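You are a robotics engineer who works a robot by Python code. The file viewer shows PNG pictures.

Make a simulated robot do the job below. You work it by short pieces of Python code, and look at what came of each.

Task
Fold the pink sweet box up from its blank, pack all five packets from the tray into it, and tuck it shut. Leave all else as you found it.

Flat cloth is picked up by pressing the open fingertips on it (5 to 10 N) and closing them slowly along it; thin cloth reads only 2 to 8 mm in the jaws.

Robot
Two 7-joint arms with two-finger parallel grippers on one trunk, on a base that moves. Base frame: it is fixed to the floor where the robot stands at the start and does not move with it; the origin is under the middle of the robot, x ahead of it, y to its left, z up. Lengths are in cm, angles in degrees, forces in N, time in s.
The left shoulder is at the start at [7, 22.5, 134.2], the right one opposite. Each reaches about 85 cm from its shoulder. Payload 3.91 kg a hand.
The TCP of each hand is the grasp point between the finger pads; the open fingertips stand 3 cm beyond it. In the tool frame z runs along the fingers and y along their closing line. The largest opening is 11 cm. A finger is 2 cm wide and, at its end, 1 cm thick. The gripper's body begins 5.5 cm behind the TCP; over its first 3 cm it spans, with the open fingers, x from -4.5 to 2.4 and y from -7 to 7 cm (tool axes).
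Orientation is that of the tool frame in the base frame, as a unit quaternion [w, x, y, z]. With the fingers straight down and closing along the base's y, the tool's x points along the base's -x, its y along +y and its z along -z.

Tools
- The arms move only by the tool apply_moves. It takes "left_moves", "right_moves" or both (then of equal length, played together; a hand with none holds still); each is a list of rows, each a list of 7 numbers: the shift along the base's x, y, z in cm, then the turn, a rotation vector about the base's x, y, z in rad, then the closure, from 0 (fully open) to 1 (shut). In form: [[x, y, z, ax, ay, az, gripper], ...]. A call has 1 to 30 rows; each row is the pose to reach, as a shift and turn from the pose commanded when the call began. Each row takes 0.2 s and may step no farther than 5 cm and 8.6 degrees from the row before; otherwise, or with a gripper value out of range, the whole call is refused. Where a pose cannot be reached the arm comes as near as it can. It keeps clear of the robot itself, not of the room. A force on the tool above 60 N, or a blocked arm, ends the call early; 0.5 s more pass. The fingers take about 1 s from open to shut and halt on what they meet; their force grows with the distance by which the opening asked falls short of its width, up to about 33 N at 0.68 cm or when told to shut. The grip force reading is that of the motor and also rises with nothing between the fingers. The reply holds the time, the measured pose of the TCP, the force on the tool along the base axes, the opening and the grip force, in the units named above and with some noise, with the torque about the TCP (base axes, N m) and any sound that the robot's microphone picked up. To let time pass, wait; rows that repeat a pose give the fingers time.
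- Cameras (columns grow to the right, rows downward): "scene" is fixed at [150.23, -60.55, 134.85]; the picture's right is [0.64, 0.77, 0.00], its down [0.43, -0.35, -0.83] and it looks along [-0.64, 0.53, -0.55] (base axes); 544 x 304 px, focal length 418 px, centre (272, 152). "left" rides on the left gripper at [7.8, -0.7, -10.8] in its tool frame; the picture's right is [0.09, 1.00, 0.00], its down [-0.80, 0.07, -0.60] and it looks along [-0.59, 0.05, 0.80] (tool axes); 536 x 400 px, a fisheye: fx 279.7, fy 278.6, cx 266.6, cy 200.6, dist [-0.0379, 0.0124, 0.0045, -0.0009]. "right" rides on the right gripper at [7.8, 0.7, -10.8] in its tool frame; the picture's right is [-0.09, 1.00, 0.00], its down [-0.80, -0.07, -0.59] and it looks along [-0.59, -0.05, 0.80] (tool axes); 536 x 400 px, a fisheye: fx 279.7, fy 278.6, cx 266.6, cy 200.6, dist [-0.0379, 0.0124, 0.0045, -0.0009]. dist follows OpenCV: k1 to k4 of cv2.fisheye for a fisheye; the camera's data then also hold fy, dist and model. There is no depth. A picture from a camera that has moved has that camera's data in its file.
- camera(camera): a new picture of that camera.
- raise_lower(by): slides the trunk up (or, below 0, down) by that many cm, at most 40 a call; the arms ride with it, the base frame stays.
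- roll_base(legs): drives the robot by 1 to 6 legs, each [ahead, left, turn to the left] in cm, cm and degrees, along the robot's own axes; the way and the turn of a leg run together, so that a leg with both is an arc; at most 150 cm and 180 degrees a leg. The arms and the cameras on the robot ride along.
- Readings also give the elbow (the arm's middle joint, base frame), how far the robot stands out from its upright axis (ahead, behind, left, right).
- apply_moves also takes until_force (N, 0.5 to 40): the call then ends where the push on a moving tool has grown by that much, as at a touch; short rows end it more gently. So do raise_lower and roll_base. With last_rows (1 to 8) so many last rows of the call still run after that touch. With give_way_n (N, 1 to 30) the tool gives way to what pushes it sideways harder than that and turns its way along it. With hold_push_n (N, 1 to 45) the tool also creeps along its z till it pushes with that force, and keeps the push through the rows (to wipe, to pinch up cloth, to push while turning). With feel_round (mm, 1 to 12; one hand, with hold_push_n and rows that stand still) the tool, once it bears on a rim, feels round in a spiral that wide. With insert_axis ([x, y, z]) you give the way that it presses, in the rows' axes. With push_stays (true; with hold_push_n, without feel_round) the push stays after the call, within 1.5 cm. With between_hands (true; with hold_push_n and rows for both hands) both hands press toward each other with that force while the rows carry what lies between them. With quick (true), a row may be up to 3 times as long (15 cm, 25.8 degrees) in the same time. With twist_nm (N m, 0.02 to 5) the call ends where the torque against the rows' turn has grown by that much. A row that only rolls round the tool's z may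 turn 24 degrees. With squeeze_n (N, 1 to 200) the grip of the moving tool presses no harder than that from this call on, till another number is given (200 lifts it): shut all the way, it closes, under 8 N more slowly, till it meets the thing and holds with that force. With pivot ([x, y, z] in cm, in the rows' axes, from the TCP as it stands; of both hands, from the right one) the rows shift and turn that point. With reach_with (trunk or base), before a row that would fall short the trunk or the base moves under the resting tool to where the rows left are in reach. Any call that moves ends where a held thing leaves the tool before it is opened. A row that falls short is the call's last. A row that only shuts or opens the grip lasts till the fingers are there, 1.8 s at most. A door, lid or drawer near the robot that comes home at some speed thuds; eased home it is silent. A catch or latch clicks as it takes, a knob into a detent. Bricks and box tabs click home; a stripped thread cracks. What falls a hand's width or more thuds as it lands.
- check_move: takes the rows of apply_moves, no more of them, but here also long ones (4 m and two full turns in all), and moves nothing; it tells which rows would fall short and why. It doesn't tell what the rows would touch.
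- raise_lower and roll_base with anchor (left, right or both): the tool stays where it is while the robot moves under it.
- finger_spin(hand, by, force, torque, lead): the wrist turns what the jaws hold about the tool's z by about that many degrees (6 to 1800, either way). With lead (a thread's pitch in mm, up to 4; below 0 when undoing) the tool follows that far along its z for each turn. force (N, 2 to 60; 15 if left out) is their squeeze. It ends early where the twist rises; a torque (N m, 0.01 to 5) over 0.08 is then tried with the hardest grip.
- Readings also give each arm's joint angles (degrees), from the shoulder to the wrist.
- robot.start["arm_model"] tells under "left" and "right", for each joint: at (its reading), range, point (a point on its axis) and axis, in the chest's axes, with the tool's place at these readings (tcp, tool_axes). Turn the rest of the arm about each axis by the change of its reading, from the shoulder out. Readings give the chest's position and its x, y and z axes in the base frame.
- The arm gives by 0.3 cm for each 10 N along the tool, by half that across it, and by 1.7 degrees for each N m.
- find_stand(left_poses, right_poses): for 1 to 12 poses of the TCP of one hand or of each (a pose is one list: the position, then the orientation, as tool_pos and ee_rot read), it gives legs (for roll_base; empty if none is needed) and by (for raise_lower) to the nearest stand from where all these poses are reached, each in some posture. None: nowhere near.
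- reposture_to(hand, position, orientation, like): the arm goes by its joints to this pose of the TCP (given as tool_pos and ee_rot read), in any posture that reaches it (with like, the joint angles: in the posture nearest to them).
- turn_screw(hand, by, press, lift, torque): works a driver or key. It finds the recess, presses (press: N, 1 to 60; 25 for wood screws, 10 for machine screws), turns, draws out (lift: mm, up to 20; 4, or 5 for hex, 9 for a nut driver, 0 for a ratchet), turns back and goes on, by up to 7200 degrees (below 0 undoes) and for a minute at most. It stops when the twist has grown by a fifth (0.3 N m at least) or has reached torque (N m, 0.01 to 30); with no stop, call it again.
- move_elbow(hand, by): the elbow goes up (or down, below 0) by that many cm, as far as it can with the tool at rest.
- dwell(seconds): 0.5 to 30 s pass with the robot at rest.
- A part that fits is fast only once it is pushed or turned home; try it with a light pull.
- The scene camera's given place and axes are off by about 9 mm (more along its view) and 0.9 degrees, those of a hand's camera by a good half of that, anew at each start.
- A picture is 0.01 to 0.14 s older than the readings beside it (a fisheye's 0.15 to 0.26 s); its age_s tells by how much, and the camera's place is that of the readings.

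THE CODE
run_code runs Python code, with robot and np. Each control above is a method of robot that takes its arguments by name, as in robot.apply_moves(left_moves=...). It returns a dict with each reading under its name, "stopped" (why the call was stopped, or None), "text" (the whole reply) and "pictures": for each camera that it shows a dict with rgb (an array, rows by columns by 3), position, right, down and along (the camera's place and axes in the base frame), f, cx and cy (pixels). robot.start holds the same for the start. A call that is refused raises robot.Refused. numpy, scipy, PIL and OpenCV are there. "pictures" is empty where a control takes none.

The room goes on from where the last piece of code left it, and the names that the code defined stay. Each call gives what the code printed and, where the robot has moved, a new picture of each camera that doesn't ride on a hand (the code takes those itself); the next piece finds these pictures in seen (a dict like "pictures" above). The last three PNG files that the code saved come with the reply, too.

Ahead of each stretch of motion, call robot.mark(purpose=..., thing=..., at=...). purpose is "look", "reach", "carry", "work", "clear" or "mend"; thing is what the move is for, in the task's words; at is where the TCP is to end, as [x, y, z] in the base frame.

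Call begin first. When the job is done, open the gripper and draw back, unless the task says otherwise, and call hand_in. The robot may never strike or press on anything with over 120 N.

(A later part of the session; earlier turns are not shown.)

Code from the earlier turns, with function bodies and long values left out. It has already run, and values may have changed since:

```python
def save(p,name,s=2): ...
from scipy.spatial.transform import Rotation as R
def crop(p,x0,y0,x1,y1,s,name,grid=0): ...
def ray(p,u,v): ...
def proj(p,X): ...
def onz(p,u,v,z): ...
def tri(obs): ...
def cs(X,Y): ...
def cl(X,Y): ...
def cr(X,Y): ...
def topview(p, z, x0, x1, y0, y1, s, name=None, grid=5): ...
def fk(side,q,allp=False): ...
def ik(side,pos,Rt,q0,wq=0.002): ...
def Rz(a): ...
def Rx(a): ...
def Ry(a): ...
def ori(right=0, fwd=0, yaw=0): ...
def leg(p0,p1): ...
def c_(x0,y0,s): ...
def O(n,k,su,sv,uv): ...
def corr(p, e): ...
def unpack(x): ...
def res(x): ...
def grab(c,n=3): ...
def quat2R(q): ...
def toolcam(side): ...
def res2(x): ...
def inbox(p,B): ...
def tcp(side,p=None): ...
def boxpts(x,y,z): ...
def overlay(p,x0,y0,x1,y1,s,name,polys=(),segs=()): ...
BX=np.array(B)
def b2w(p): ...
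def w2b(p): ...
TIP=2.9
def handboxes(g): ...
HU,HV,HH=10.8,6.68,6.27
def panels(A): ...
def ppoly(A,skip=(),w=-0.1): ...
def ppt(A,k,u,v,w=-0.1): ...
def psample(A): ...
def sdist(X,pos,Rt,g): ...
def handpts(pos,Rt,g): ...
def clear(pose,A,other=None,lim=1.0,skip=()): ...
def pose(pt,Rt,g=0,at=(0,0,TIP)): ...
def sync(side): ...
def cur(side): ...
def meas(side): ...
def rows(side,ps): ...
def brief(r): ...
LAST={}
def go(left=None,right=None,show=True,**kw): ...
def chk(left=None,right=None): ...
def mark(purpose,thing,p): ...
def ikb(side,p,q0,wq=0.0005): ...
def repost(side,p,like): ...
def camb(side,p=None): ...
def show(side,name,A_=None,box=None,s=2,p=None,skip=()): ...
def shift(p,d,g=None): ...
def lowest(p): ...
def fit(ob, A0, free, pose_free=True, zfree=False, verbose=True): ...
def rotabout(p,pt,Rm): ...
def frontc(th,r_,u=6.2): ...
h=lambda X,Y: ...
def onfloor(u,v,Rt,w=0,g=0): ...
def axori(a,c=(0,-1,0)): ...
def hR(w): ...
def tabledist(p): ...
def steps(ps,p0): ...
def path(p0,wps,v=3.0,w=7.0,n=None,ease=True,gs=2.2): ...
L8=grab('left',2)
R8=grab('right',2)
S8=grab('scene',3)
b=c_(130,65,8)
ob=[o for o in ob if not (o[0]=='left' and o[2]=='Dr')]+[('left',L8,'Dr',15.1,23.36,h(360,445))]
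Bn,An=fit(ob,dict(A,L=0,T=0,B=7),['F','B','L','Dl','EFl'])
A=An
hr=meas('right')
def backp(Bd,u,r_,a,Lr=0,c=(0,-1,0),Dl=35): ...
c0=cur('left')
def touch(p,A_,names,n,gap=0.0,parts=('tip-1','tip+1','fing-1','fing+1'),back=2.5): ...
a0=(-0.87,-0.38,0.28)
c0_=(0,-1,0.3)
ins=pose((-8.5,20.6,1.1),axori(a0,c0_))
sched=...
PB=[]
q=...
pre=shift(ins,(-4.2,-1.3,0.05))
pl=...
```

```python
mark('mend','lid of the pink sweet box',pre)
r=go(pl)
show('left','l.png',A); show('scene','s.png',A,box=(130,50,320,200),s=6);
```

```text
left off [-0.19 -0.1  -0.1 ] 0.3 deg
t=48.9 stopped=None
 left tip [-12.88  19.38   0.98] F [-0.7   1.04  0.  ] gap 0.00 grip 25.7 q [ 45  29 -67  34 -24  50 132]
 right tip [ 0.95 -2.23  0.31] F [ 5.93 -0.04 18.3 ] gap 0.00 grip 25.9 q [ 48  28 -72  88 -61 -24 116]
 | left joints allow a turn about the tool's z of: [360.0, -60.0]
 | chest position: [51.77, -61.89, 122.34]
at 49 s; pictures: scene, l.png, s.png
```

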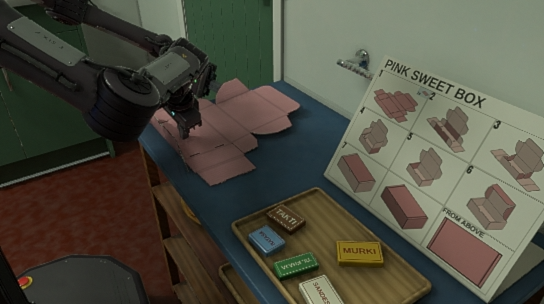

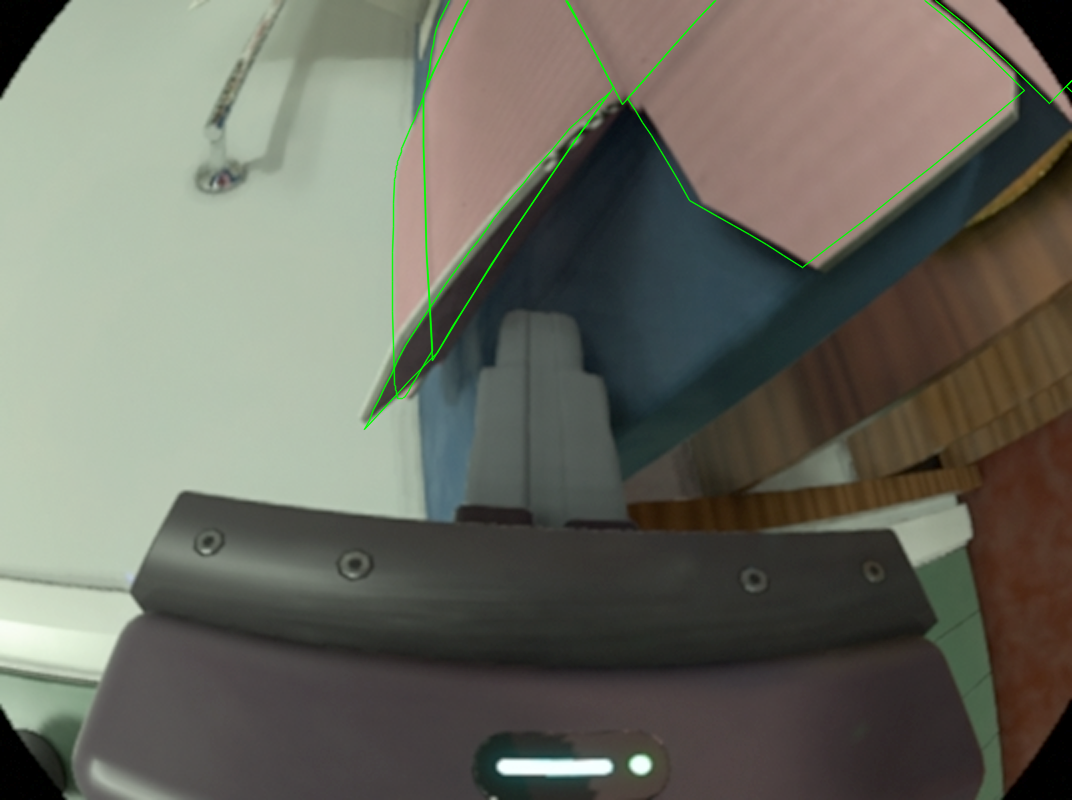

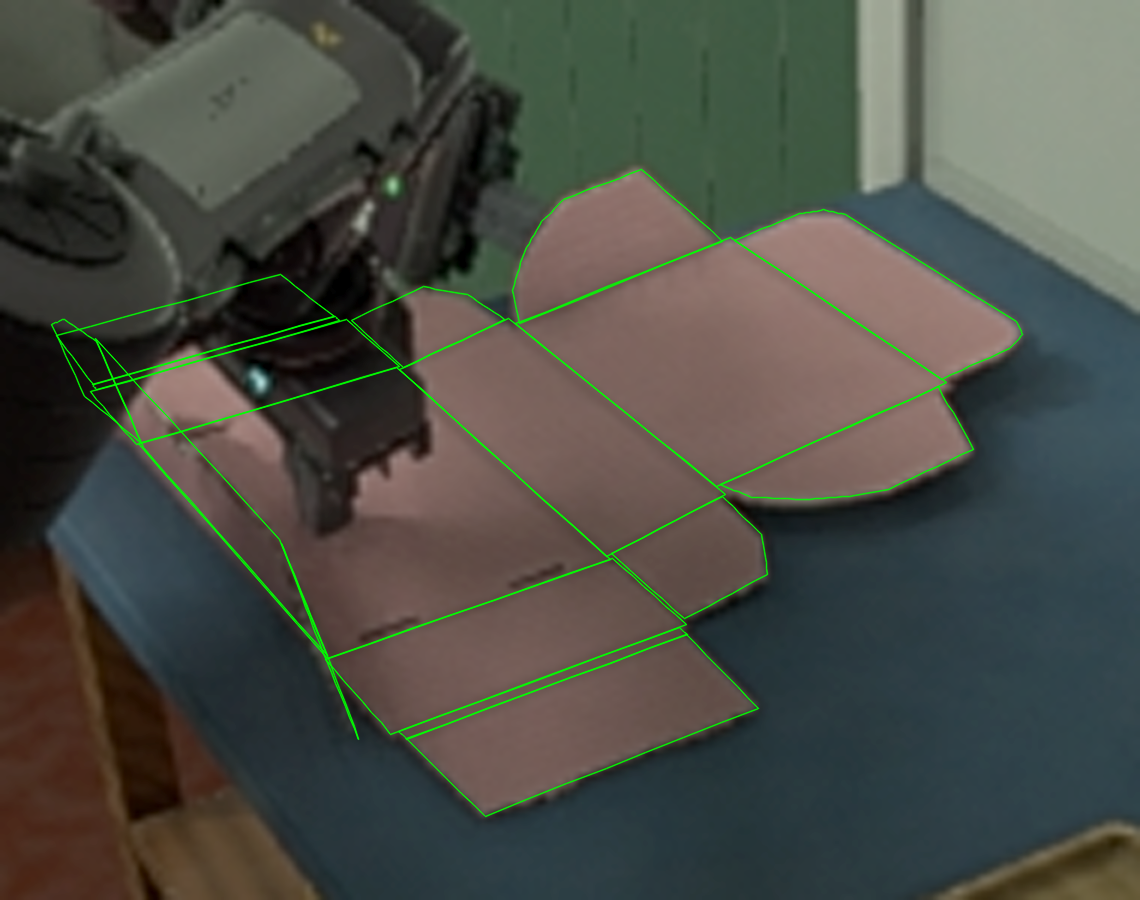

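```python
pl=path(cur('left'),[shift(ins,(-1.5,-0.4,0)),shift(PB[0],(0.15,0,0.05))]+[shift(p,(0.15,0,0)) for p in PB[1:5]],v=1.6,w=6)
c1=cur('right'); print(meas('right')[0]-c1[0])
HOLD=shift(c1,(0.3,0,-0.15))
mark('work','back wall and lid of the pink sweet box',pl[-1])
r=go(pl,[HOLD])
Aq=dict(A,B=55,L=0)
show('left','l.png',Aq); show('scene','s.png',Aq,box=(110,10,320,200),s=5);
```

```text
[-0.09  0.07  0.85]
  left off [-0.25 -0.03 -0.07] 0.2 deg
  right off [-0.4   0.24  1.02] 0.5 deg
t=51.5 stopped=None
 left tip [-8.51 15.04  9.23] F [-0.64  3.56 -1.  ] gap 0.00 grip 25.6 q [ 66  27 -97  34 -32  70 127]
 right tip [ 0.91 -2.3   0.36] F [ 2.1  0.1 21. ] gap 0.00 grip 25.6 q [ 48  29 -72  89 -61 -24 115]
 | left joints allow a turn about the tool's z of: [360.0, -60.0]
 | right joints allow a turn about the tool's z of: [100.0, -330.0]
 | chest position: [51.74, -61.97, 122.32]
at 51 s; pictures: scene, l.png, s.png
```

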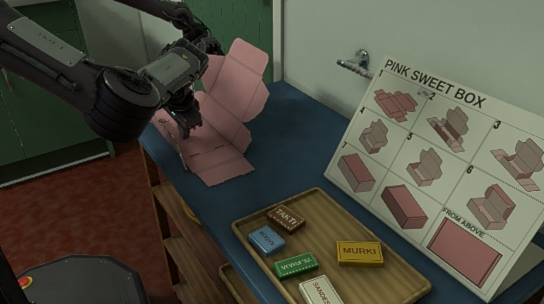

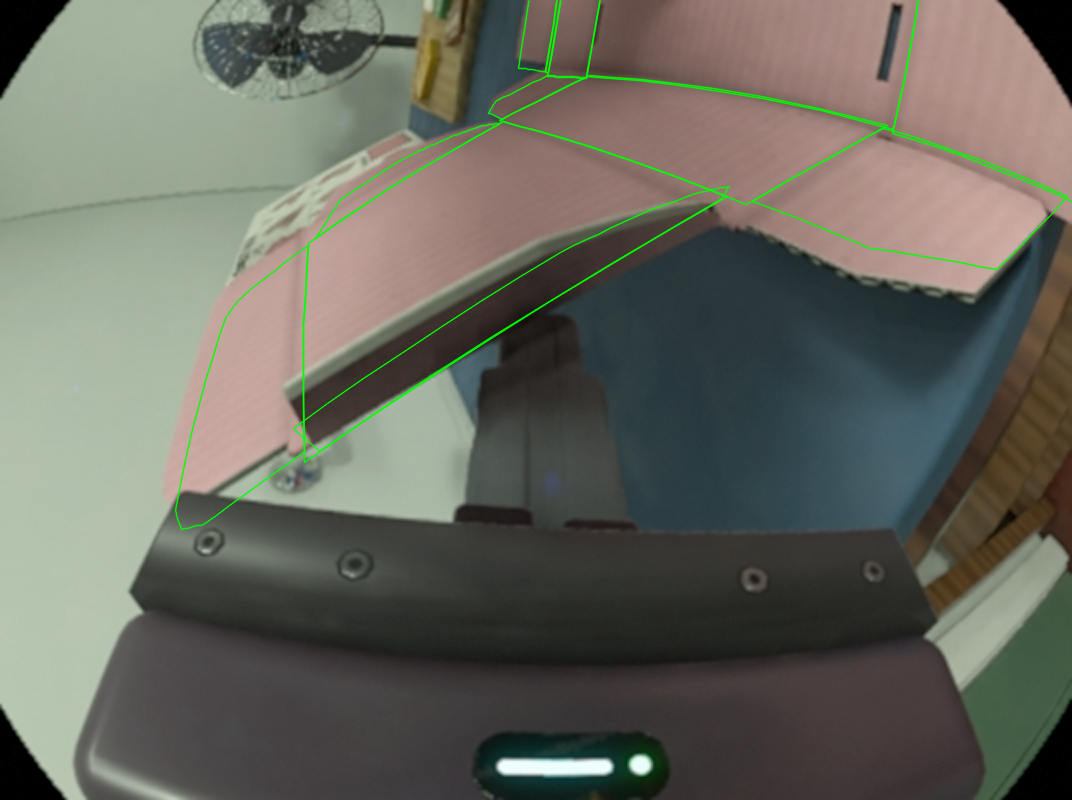

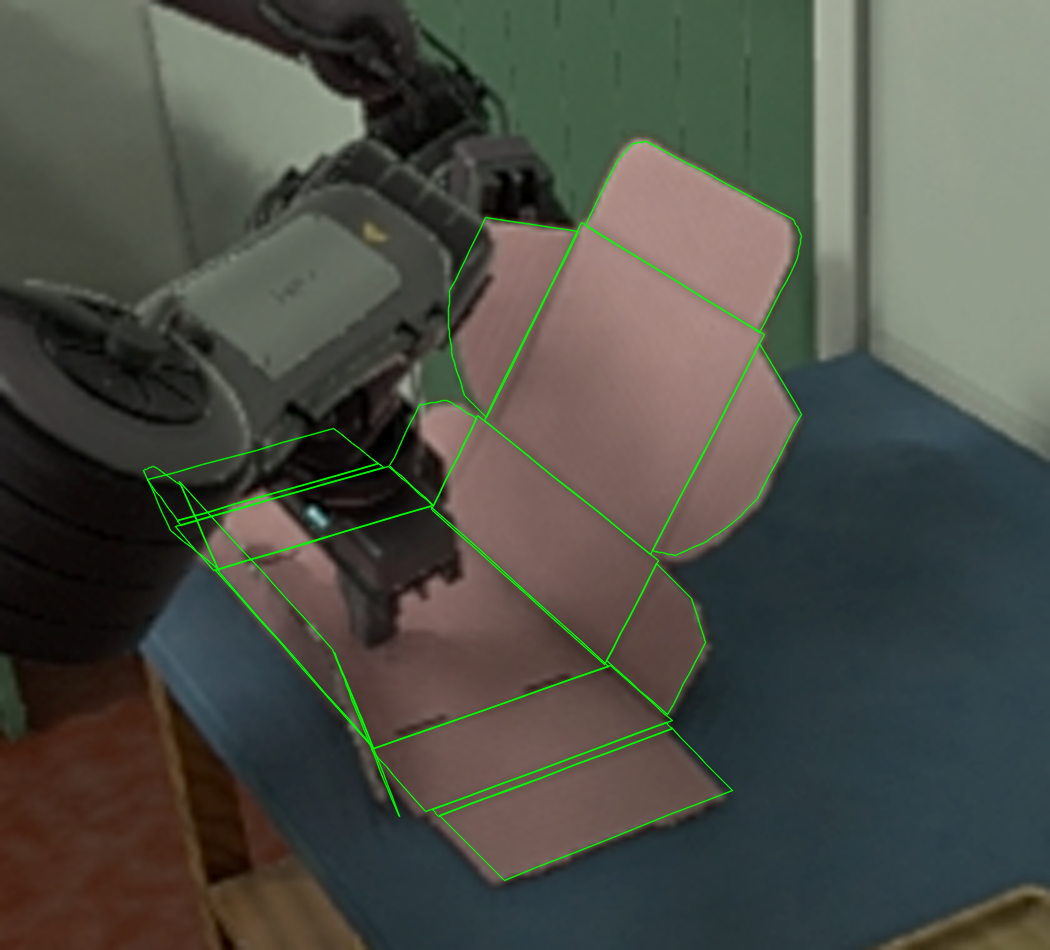

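```python
hr=meas('right'); piv=lowest(hr); print(piv)
for Rm in (np.eye(3),Rx(6),Rx(8)@Ry(-6),Rx(12)@Ry(-8)):
    q=rotabout(hr,piv,Rm); o=[]
    for Bd in (111,121,130,138,144,149):
        Lr=0
        while Lr>-70 and any(min(sdist(psample({'B':Bd,'L':Lr,'Dl':36})[k],*q).values())<0.1 for k in('L','T','Dr','Dl')): Lr-=2
        o.append(Lr)
    print(o,clear(q,dict(A,B=149,L=Lr),skip=['base']))
r=robot.dwell(seconds=0.5) if False else None
```

```text
[ 1.9  -3.   -0.11]
[-4, -18, -32, -44, -54, -62] ['L/motor 0.0', 'table 0.1']
[0, -12, -24, -34, -44, -54] ['L/motor 0.2', 'table 0.1']
[0, -10, -22, -34, -42, -50] ['L/motor 0.0', 'T/wrist 0.8', 'table 0.1']
[0, -6, -18, -28, -36, -46] ['L/motor 0.2', 'T/wrist 1.0', 'table 0.1']
at 51 s; pictures: none, as the robot has not moved
```

```python
for Rm in (Rx(12)@Ry(-8),Rx(16)@Ry(-12),Rx(18)@Ry(-15),Rx(21)@Ry(-18)):
    q=rotabout(hr,piv,Rm); o=[]
    for Bd in (111,121,130,138,144,149):
        Lr=0
        while Lr>-70 and any(min(sdist(psample({'B':Bd,'L':Lr,'Dl':36})[k],*q).values())<0.1 for k in('L','T','Dr','Dl')): Lr-=2
        o.append(Lr)
    print(o,clear(q,dict(A,B=149,L=Lr),skip=['base'],lim=1.5),lowest(q))
Rm=Rx(16)@Ry(-12); hq=rotabout(hr,piv,Rm)
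sched2=[(66,-8.2,11.4,(-0.89,0.21,0.39),0),(78,-8.2,10,(-0.84,0.27,0.46),0),(90,-8.2,8.5,(-0.79,0.28,0.53),0),(101,-8.3,7.0,(-0.77,0.26,0.57),0),(111,-8.4,5.6,(-0.75,0.24,0.6),0),(121,-8.4,5.1,(-0.74,0.22,0.62),-2),(130,-8.4,5.0,(-0.73,0.22,0.64),-14),(138,-8.4,4.9,(-0.72,0.22,0.65),-24),(143,-8.4,4.8,(-0.72,0.22,0.66),-30),(147,-8.4,4.8,(-0.72,0.22,0.66),-36)]
PB=[]
for s_ in sched2:
    p=backp(*s_); PB.append(p); print(s_[0],p[0]+p[1][:,2]*TIP,clear(p,dict(A,B=s_[0],L=s_[4],EBl=-35*max(0,s_[0]-130)/20),hq))
```

```text
[0, -6, -18, -28, -36, -46] ['F/body 1.3', 'L/motor 0.2', 'T/wrist 1.0', 'table 0.1'] [ 1.9  -3.   -0.11]
[0, -2, -14, -24, -32, -40] ['F/body 0.8', 'L/motor 0.1', 'T/wrist 0.6', 'table 0.1'] [ 1.9  -3.   -0.11]
[0, 0, -12, -22, -30, -38] ['F/body 0.7', 'L/motor 0.2', 'T/wrist 0.6', 'table 0.1'] [ 1.9  -3.   -0.11]
[0, 0, -8, -20, -28, -34] ['F/body 0.5', 'L/motor 0.0', 'T/motor 0.4', 'table 0.0'] [ 0.23 -3.31 -0.15]
66 [-8.2  12.47  9.8 ] ['L/tip-1 0.0', 'Dl/tip-1 0.0']
78 [-8.2   9.8   9.46] ['L/tip-1 0.0', 'Dl/tip-1 0.2']
90 [-8.2  7.7  8.4] ['L/tip+1 0.0', 'Dl/tip+1 0.3']
101 [-8.3   6.36  6.97] ['B/tip+1 0.3', 'L/tip+1 0.0', 'Dl/tip+1 0.2']
111 [-8.4   5.57  5.47] ['B/tip+1 0.0', 'L/tip-1 0.1', 'EBl/tip+1 0.5', 'Dl/tip+1 0.4']
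121 [-8.4   4.88  4.77] ['B/tip+1 0.0', 'L/tip-1 0.4', 'EBl/tip+1 0.6', 'Dl/tip+1 0.7']
130 [-8.4   4.2   4.35] ['B/tip+1 0.0', 'L/tip-1 0.5', 'EBl/tip+1 0.7', 'Dl/tip+1 0.8']
138 [-8.4   3.67  3.88] ['B/tip+1 0.0', 'L/tip-1 0.6', 'EBl/tip+1 0.8', 'Dl/tip+1 0.9']
143 [-8.4   3.37  3.48] ['B/tip+1 0.0', 'L/tip-1 0.7', 'EBl/tip+1 0.8', 'Dl/tip+1 0.9']
147 [-8.4   3.14  3.26] ['B/tip+1 0.0', 'L/tip+1 0.7', 'EBl/fing+1 0.7', 'Dl/tip+1 0.9']
at 51 s; pictures: none, as the robot has not moved
```

```python
c1=cur('right'); off=hr[0]-c1[0]
Rm=Rx(17)@Ry(-13)
HOLD=shift(rotabout(hr,piv,Rm),-off)
pl=path(cur('left'),[shift(p,(0.2,0,0.05)) for p in PB[:5]],v=1.5,w=5)
pr=path(c1,[HOLD],n=7)
chk(pl,pr)
mark('work','back wall of the pink sweet box',pl[-1])
r=go(pl+[pl[-1]]*2,pr)
Aq=dict(A,B=111,L=0)
L9=grab('left',2);R9=grab('right',2);S9=grab('scene',3)
show('left','l.png',Aq,p=L9); show('scene','s.png',Aq,box=(110,10,320,200),s=5,p=S9);show('right','r.png',Aq,p=R9);
```

```text
every row is in reach
  left off [-0.02 -0.09 -0.04] 0.3 deg
  right off [-0.38  0.17  1.26] 0.9 deg
t=53.7 stopped=None
 left tip [-8.32  5.35  5.34] F [0.41 0.94 3.3 ] gap 0.00 grip 25.6 q [  72   37 -104   64  -42   48  125]
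 right tip [ 0.9  -2.39  0.46] F [ 4.21  0.1  25.5 ] gap 0.00 grip 25.2 q [ 46  29 -81  99 -48 -52 113]
 | left_mean force: [0.6, 1.11, 3.37]
 | right_mean force: [4.59, -0.4, 25.96]
 | left joints allow a turn about the tool's z of: [340.0, -80.0]
 | right joints allow a turn about the tool's z of: [190.0, -340.0]
 | chest position: [51.77, -62.13, 122.23]
at 54 s; pictures: scene, l.png, s.png, r.png
```

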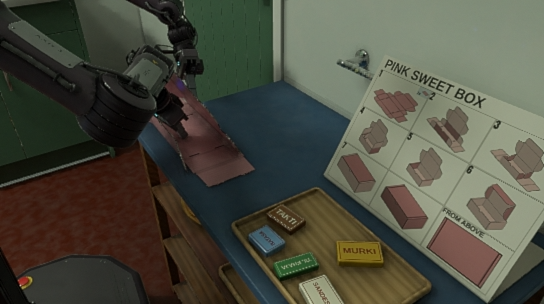

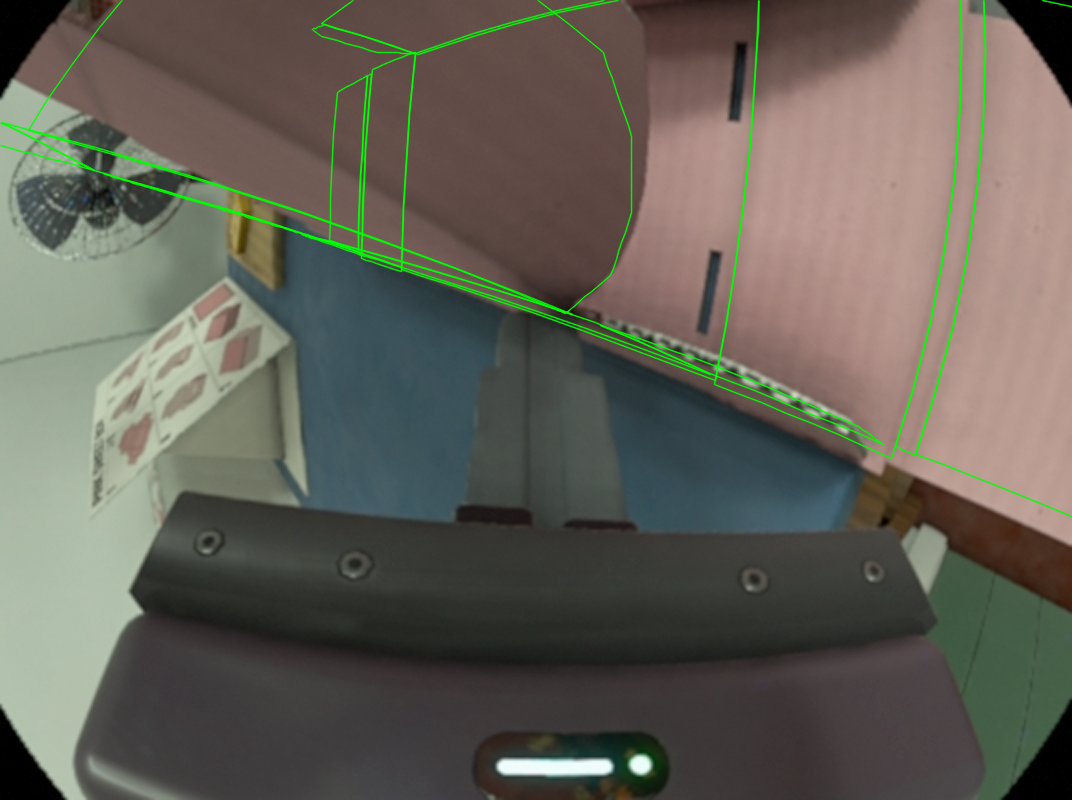

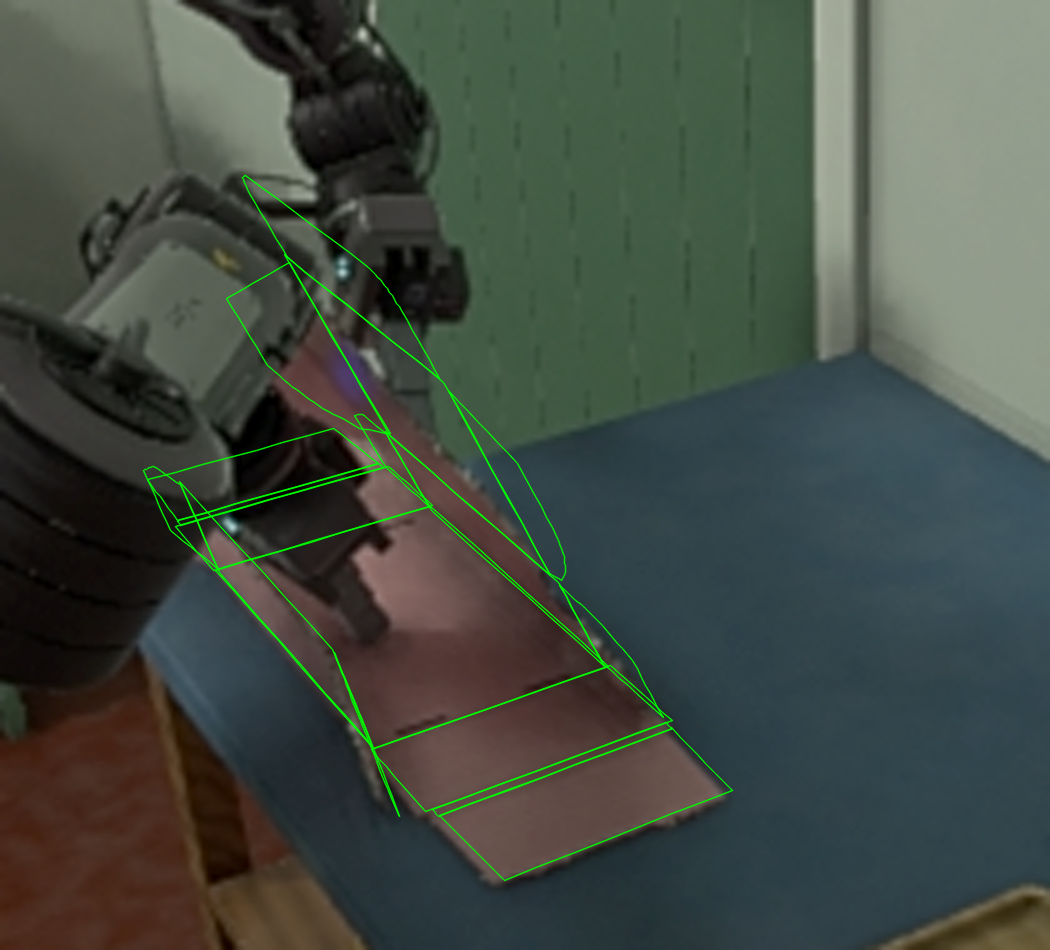

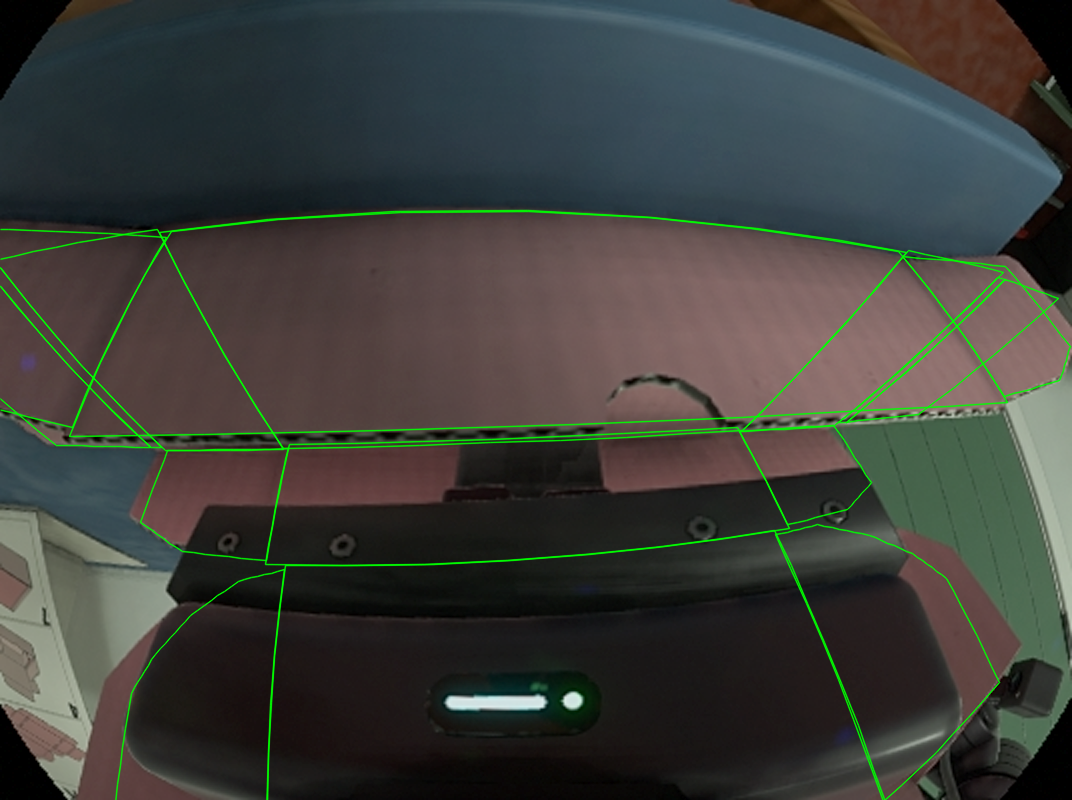

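```python
b=c_(110,10,5)
ob=[('left',L9,'base',-10.15,-4.88,h(741,42)),('left',L9,'base',-10.15,-2.11,h(734,121)),('left',L9,'base',-10.15,2.11,h(716,252)),('left',L9,'base',-10.15,4.88,h(703,333)),('left',L9,'Ol',-17.18,6.81,h(883,473)),
('scene',S9,'Ir',23.9,-6.11,b(498,885)),('scene',S9,'Ir',23.9,6.11,b(731,794)),('right',R9,'F',1,-12.95,h(604,431),-0.1),('right',R9,'F',10.55,-12.95,h(66,437),-0.1),('right',R9,'F',-10.55,-12.95,h(1005,410),-0.1)]
Bn,An=fit(ob,A,['F']); BX[:3]=Bn[:3]; A=An
PB=[backp(*s_) for s_ in sched2[5:]]
pl=path(cur('left'),PB,v=0.55,ease=False)
mark('work','back wall of the pink sweet box',pl[-1])
r=go(pl+[pl[-1]]*3)
Aq=dict(A,B=147,L=-35)
L9=grab('left',1);R9=grab('right',1);S9=grab('scene',1)
show('left','l.png',Aq,p=L9); show('scene','s.png',Aq,box=(110,10,320,200),s=5,p=S9);
```

```text
pose [ 59.77 -15.03  -6.38  74.28] {'F': 79.2, 'EFr': -12.5, 'EFl': -5.4, 'B': 9.8, 'Dl': 36.9, 'L': -3.8, 'T': 0}
[[-1.0, -1.2], [-0.9, -0.4], [0.0, -1.2], [-0.4, 0.2], [-0.6, 0.7], [0.7, -1.0], [0.2, -0.4], [0.8, -1.4], [2.9, 0.2], [-3.2, -0.7]]
  left off [0.01 0.41 0.55] 1.0 deg
t=55.6 stopped=None
 left tip [-8.4   3.49  3.84] F [ 0.94  8.66 11.7 ] gap 0.00 grip 25.3 q [  71   39 -105   69  -40   41  127]
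 right tip [ 0.87 -2.67  0.46] F [ 3.94 -0.16 25.2 ] gap 0.00 grip 25.6 q [ 46  29 -81  99 -47 -52 112]
 | left_mean force: [1.5, 9.66, 12.69]
 | right_mean force: [4.5, -1.27, 25.04]
 | left joints allow a turn about the tool's z of: [330.0, -70.0]
 | chest position: [51.75, -62.01, 122.37]
at 56 s; pictures: scene, l.png, s.png
```

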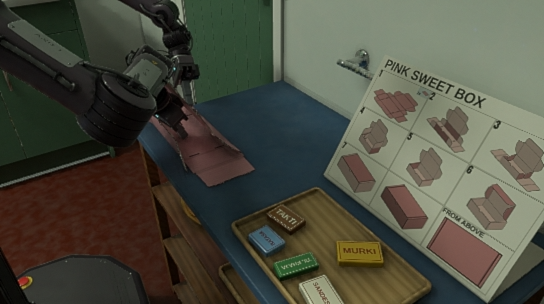

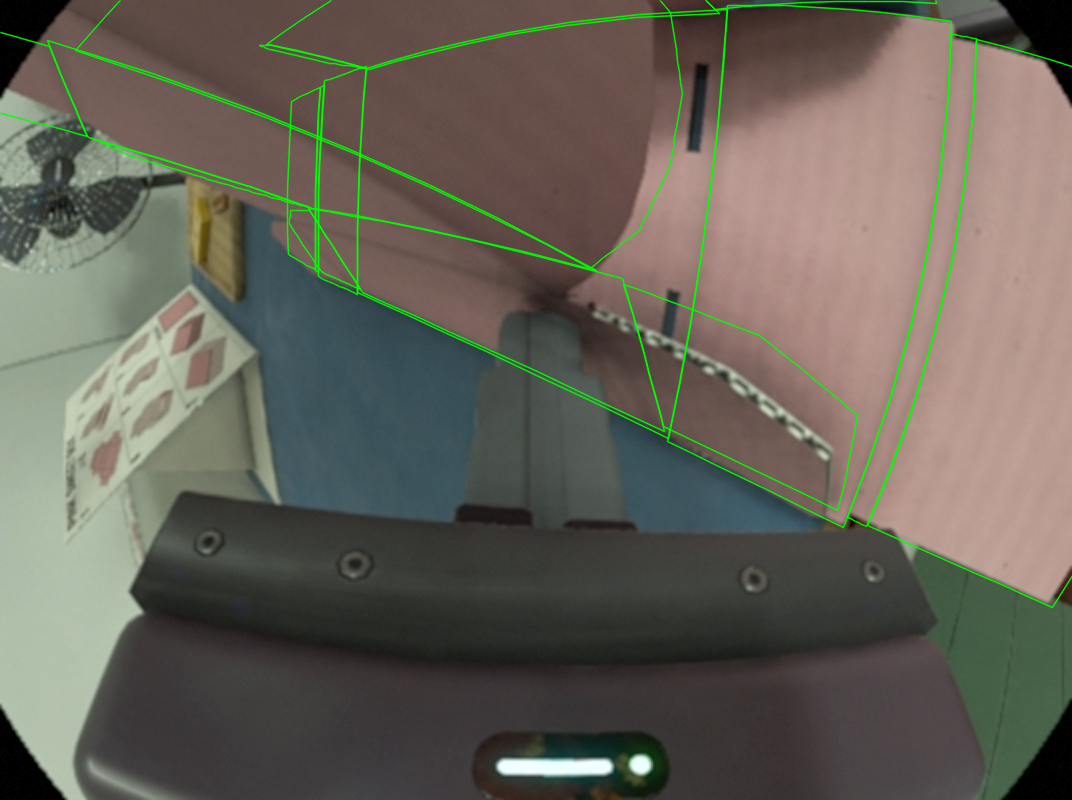

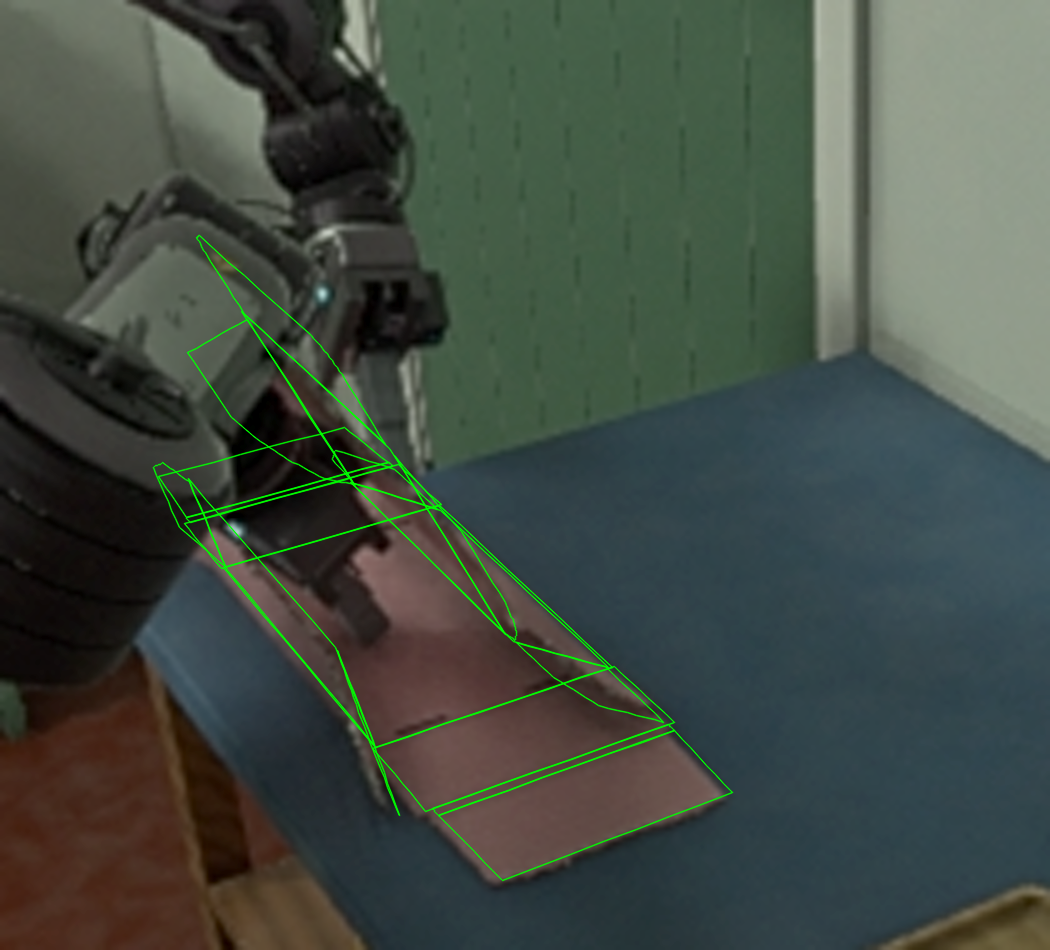

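```python
ob=[('left',L9,'base',-10.15,-4.88,h(702,64)),('left',L9,'base',-10.15,-2.11,h(694,151)),('left',L9,'base',-10.15,2.11,h(674,291)),('left',L9,'Il',-23.9,6.11,h(1052,602)),
('left',L9,'B',-10.55,12.8,h(592,307),-0.1),('left',L9,'EBl',-16.75,11.18,h(831,453),-0.1),('left',L9,'EBl',-14.23,12.5,h(735,370),-0.1),('left',L9,'L',-9.74,13.11,h(560,290),-0.1),('left',L9,'EBr',16.75,11.18,h(271,232),-0.1),
('scene',S9,'Ir',23.9,-6.11,b(498,885)),('scene',S9,'Ir',23.9,6.11,b(731,794))]
Bn,An=fit(ob,dict(A,B=137,L=-20),['B','EBl'])
print(LAST['r']['left_wrist_torque'],LAST['r']['right_wrist_torque'])
show('right','r.png',dict(An,L=-22),p=R9);
```

```text
pose [ 59.85 -15.15  -6.39  74.28] {'F': 79.2, 'EFr': -12.5, 'EFl': -5.4, 'B': 137.5, 'Dl': 36.9, 'L': -20, 'T': 0, 'EBl': -3.3}
[[-0.9, -1.5], [-1.2, -0.5], [-0.2, -1.1], [-0.3, 0.3], [1.9, 0.3], [0.9, -0.3], [-3.5, 0.6], [2.6, 1.7], [3.8, -0.8], [0.5, -0.6], [0.0, -0.0]]
[0.02, -0.23, 0.18] [0.3, -0.09, -0.03]
at 56 s; pictures: r.png
```

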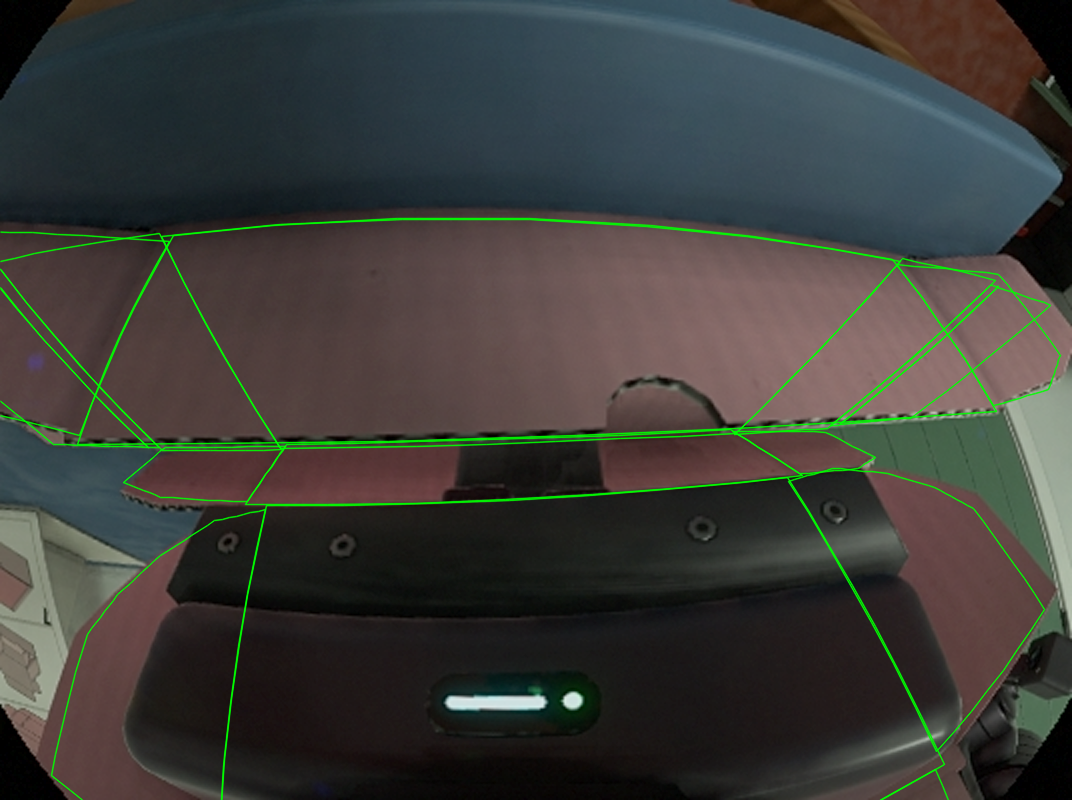

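```python
BX[:3]=Bn[:3]
c0=cur('left')
pl=[shift(c0,np.array([0,-0.4,-1.1])*k) for k in (0.35,0.7,1.0)]
mark('work','back wall of the pink sweet box',pl[-1])
r=go(pl+[pl[-1]]*8)
Aq=dict(A,B=146,L=-32,EBl=-20,EBr=-20)
L9=grab('left',1)
show('left','l.png',Aq,p=L9);
```

```text
left off [0.02 0.28 1.  ] 1.0 deg
t=57.9 stopped=None
 left tip [-8.5   3.04  3.17] F [-1.72  5.44 20.9 ] gap 0.00 grip 26.0 q [  70   39 -105   69  -39   41  126]
 right tip [ 0.77 -2.57  0.46] F [ 4.64 -0.08 24.7 ] gap 0.00 grip 25.7 q [ 46  29 -81  99 -47 -52 112]
 | left_mean force: [-2.19, 5.49, 23.07]
 | right_mean force: [4.54, -0.46, 23.8]
 | left joints allow a turn about the tool's z of: [330.0, -70.0]
 | chest position: [51.73, -62.16, 122.37]
at 58 s; pictures: scene, l.png
```

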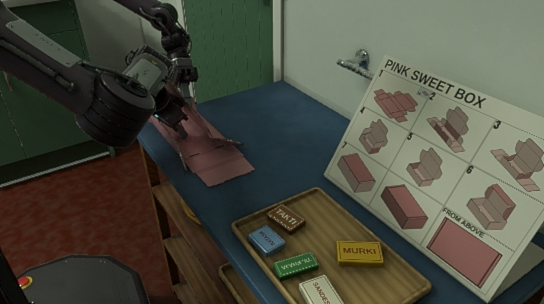

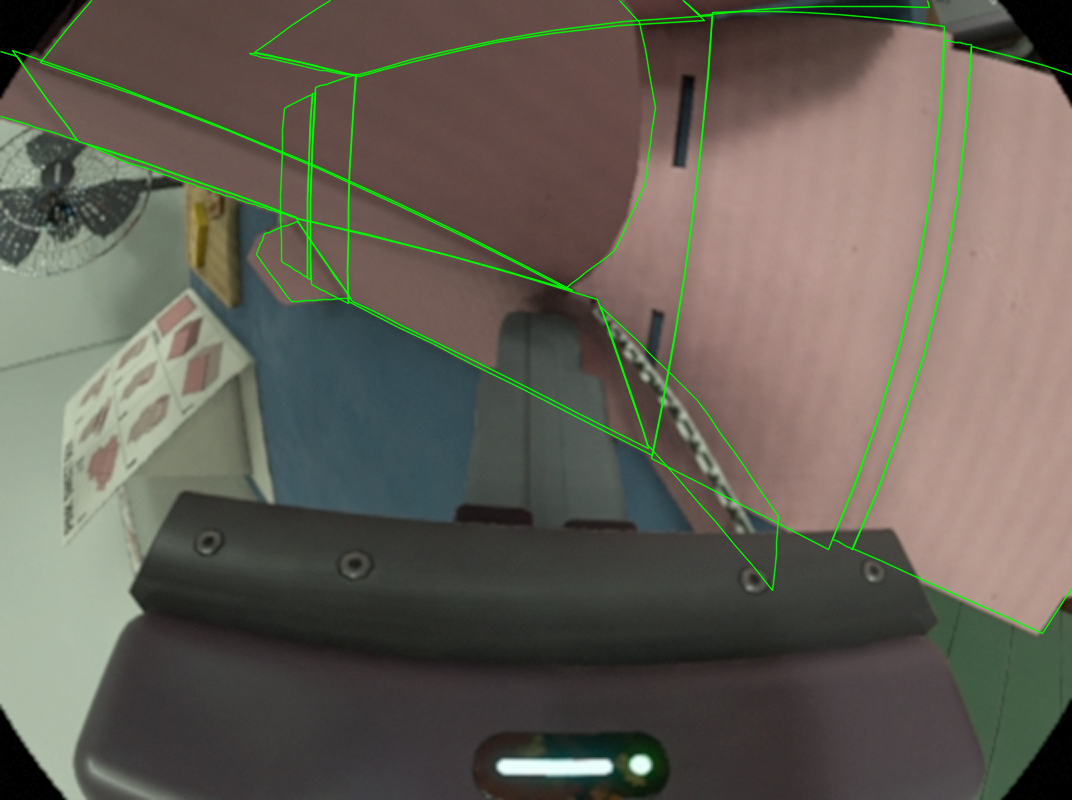

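```python
aE=(-0.72,0.22,0.66)
e_pre=pose((-14.6,11.6,3.6),axori(aE))
pl=path(cur('left'),[backp(130,-8.4,5.1,(-0.73,0.22,0.64),-14),backp(105,-8.4,5.0,(-0.73,0.27,0.62),-10),backp(80,-8.7,4.8,(-0.73,0.33,0.6),-10),pose((-11,11.3,3.9),axori((-0.73,0.33,0.6))),e_pre],v=1.7)
Aq=dict(A,B=74,L=-12,EBl=-10,EBr=-10)
for p in pl: print(p[0]+p[1][:,2]*TIP,clear(p,Aq))
chk(pl)
mark('clear','back wall of the pink sweet box',e_pre)
r=go(pl)
L9=grab('left',2);R9=grab('right',2);S9=grab('scene',3)
show('left','l.png',Aq,p=L9); show('scene','s.png',Aq,box=(110,10,320,200),s=5,p=S9);show('right','r.png',Aq,p=R9);
```

```text
[-8.47  3.04  2.82] ['Dl/motor -0.1']
[-8.41  3.92  4.28] ['Dl/body -0.5']
[-8.4   5.43  4.87] ['Dl/body -1.8']
[-8.43  6.99  4.94] ['B/tip+1 -0.4', 'L/tip+1 -0.2', 'EBl/tip+1 -0.2', 'Dl/body -1.8']
[-8.68  8.47  4.47] ['B/tip+1 -0.4', 'L/tip-1 -0.4', 'EBl/tip+1 -0.2', 'Dl/body -0.8']
[-9.34  9.99  4.17] ['B/tip-1 0.8', 'L/tip-1 0.9', 'Dl/body 0.2']
[-10.52  11.17   3.95] []
[-12.2   11.36   3.79] []
[-13.91  11.53   3.64] []
[-14.6  11.6   3.6] []
every row is in reach
  left off [-0.05  0.06 -0.11] 0.1 deg
t=60.4 stopped=None
 left tip [-14.74  11.51   3.53] F [-0.41  0.05  0.9 ] gap 0.00 grip 25.9 q [  74   24 -118   34  -42   67  120]
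 right tip [ 0.76 -2.57  0.46] F [ 4.04  0.75 25.8 ] gap 0.00 grip 25.9 q [ 46  29 -81 100 -48 -52 113]
 | left joints allow a turn about the tool's z of: [350.0, -70.0]
 | chest position: [51.62, -62.1, 122.16]
at 60 s; pictures: scene, l.png, s.png, r.png
```

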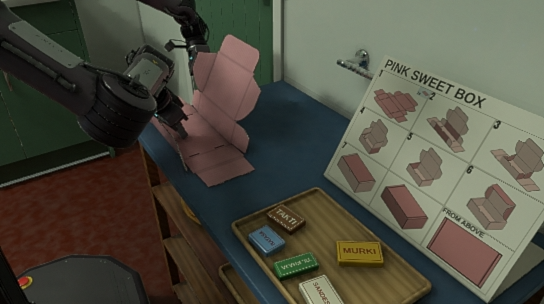

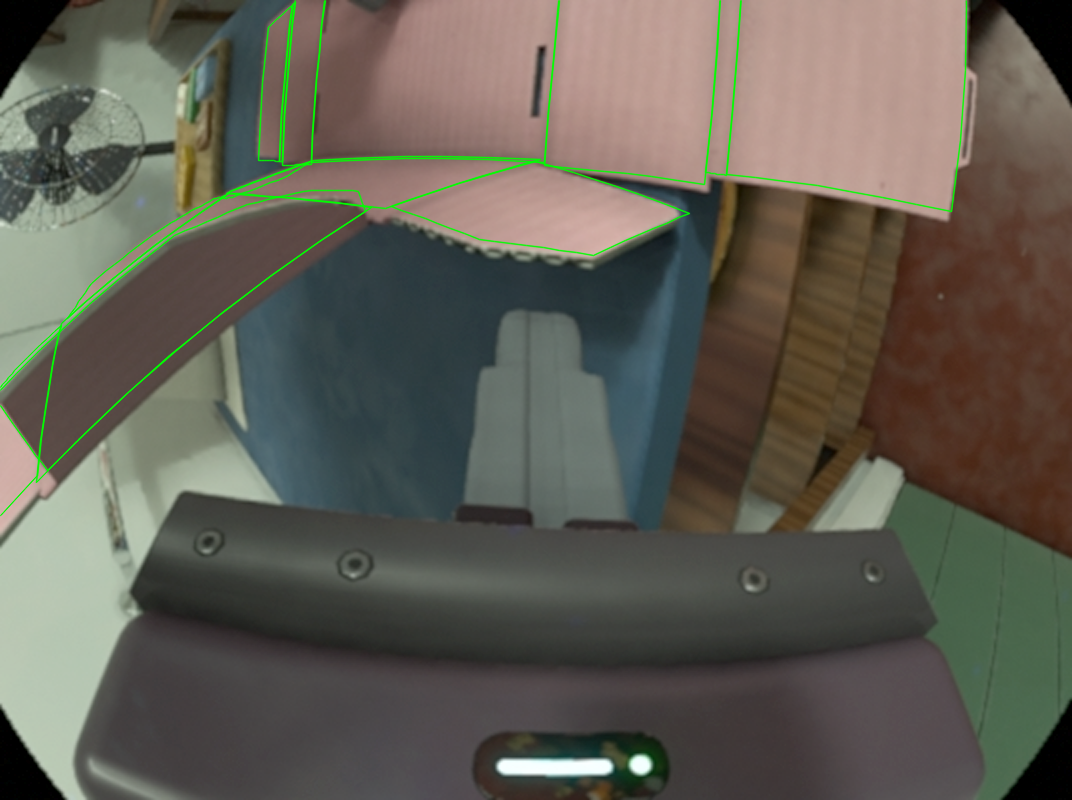

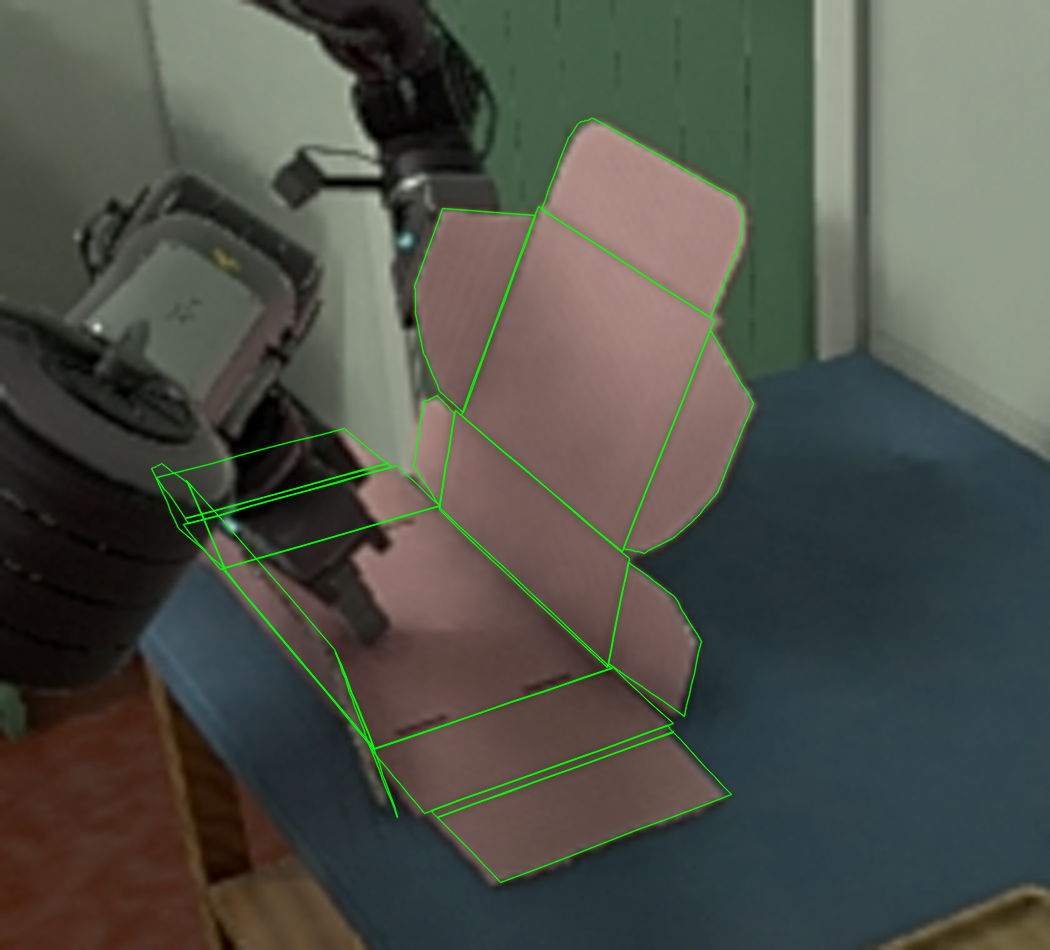

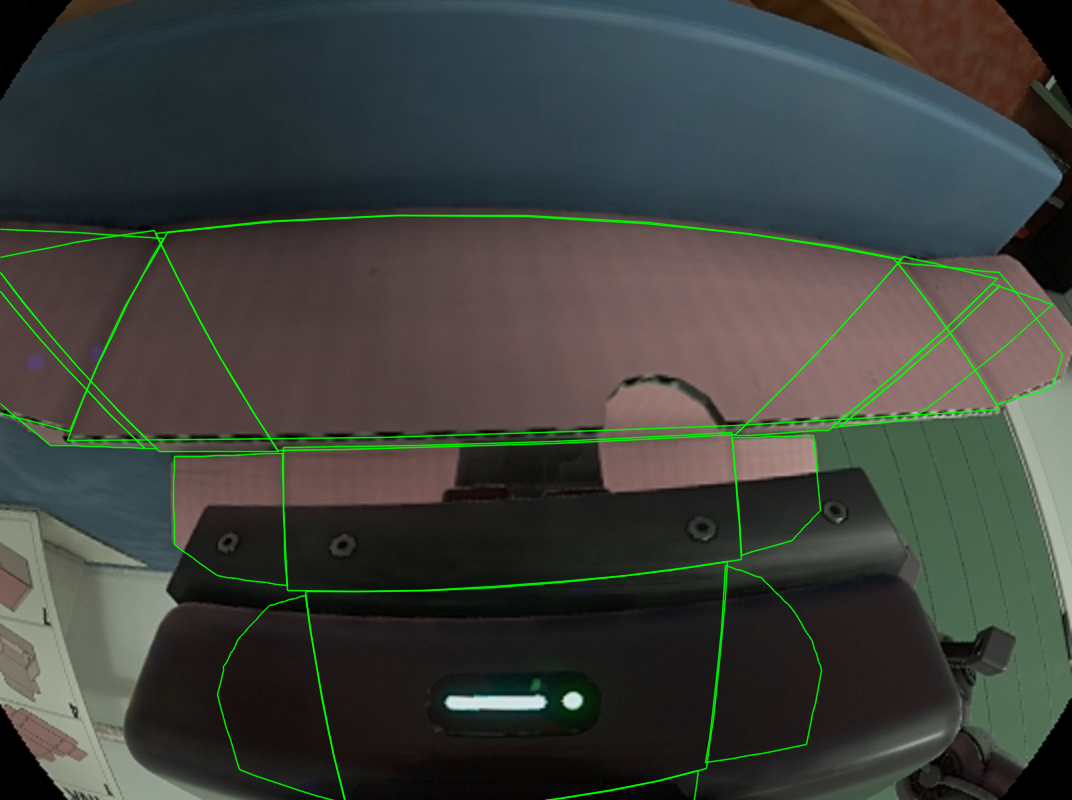

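```python
A=dict(A,B=73,L=-12,EBl=-10,EBr=-10,Dl=35,EFl=-9)
def earp(name,Ed,Wd,a,d=4.7,hh=2.1,c=(0,-1,0),gap=0):
    m,sd=name[1],name[2]; s=1 if sd=='r' else -1; sv=1 if m=='B' else -1
    Aq={m:Wd,name:Ed}; M=panels(Aq)[name][0]; n=-M[:3,2]
    pt=(M@np.array([s*(10.5+d),sv*(HV+hh),-0.1,1]))[:3]
    return touch(pose(pt,axori(a,c)),Aq,[name],n,gap=gap)
hr=meas('right'); piv=lowest(hr); off=hr[0]-cur('right')[0]
Rm=ori(24,12)@hr[1].T; hq=rotabout(hr,piv,Rm); print(piv,lowest(hq),np.degrees(R.from_matrix(Rm).magnitude()),clear(hq,A,skip=['base']))
sE=[(-10,74,(-0.7,0.2,0.68),2.8),(5,80,(-0.68,0.15,0.72),2.6),(25,83,(-0.64,0.07,0.76),2.4),(45,82,(-0.6,-0.02,0.8),2.2),(65,79,(-0.55,-0.1,0.83),2.1),(85,75,(-0.5,-0.16,0.85),2.0),(105,72,(-0.45,-0.2,0.87),2.0),(125,70,(-0.42,-0.22,0.88),2.0),(143,68,(-0.4,-0.23,0.89),2.0),(158,67,(-0.39,-0.23,0.89),2.0),(168,67,(-0.39,-0.23,0.89),2.0)]
PE=[]; q=LAST['r']['left_joint angles']
for Ed,Wd,a,hh in sE:
    p=earp('EBl',Ed,Wd,a,hh=hh); PE.append(p); q,e,mg,el=ikb('left',p,q,0.003)
    print(Ed,p[0]+p[1][:,2]*TIP,'%.1f/%d'%(e,mg),clear(p,dict(A,B=Wd,EBl=Ed),hq))
pl=path(cur('left'),PE,v=1.3,w=5); print(len(pl))
HOLD=shift(hq,-off*[0,0,1]+[0,0,0.3]); pr=path(cur('right'),[HOLD],n=8)
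chk(pl,pr)
```

```text
[ 1.8  -3.13  0.07] [ 1.8  -3.13  0.07] 23.677898561946495 ['table 0.3']
-10 [-14.89   9.54   1.99] 0.0/34 ['EBl/tip-1 0.0']
5 [-15.29   7.89   2.33] 0.0/36 ['EBl/tip-1 0.0']
25 [-15.22   5.99   2.4 ] 0.0/37 ['EBl/tip-1 0.0']
45 [-14.72   4.58   2.42] 0.0/40 ['EBl/tip-1 0.0']
65 [-13.33   3.29   2.7 ] 0.0/41 ['EBl/tip-1 0.0']
85 [-11.9    2.76   3.02] 0.0/41 ['EBl/tip-1 0.0']
105 [-10.14   2.76   3.28] 0.0/39 ['EBl/tip-1 0.0']
125 [-8.51  3.28  3.27] 0.0/37 ['EBl/tip-1 0.0']
143 [-7.26  4.18  3.07] 0.0/35 ['EBl/tip-1 0.0']
158 [-6.45  5.14  2.73] 0.0/34 ['EBl/tip-1 0.0']
168 [-6.07  5.82  2.44] 0.0/33 ['B/tip+1 0.8', 'EBl/tip-1 0.0']
17
every row is in reach
at 60 s; pictures: scene
```

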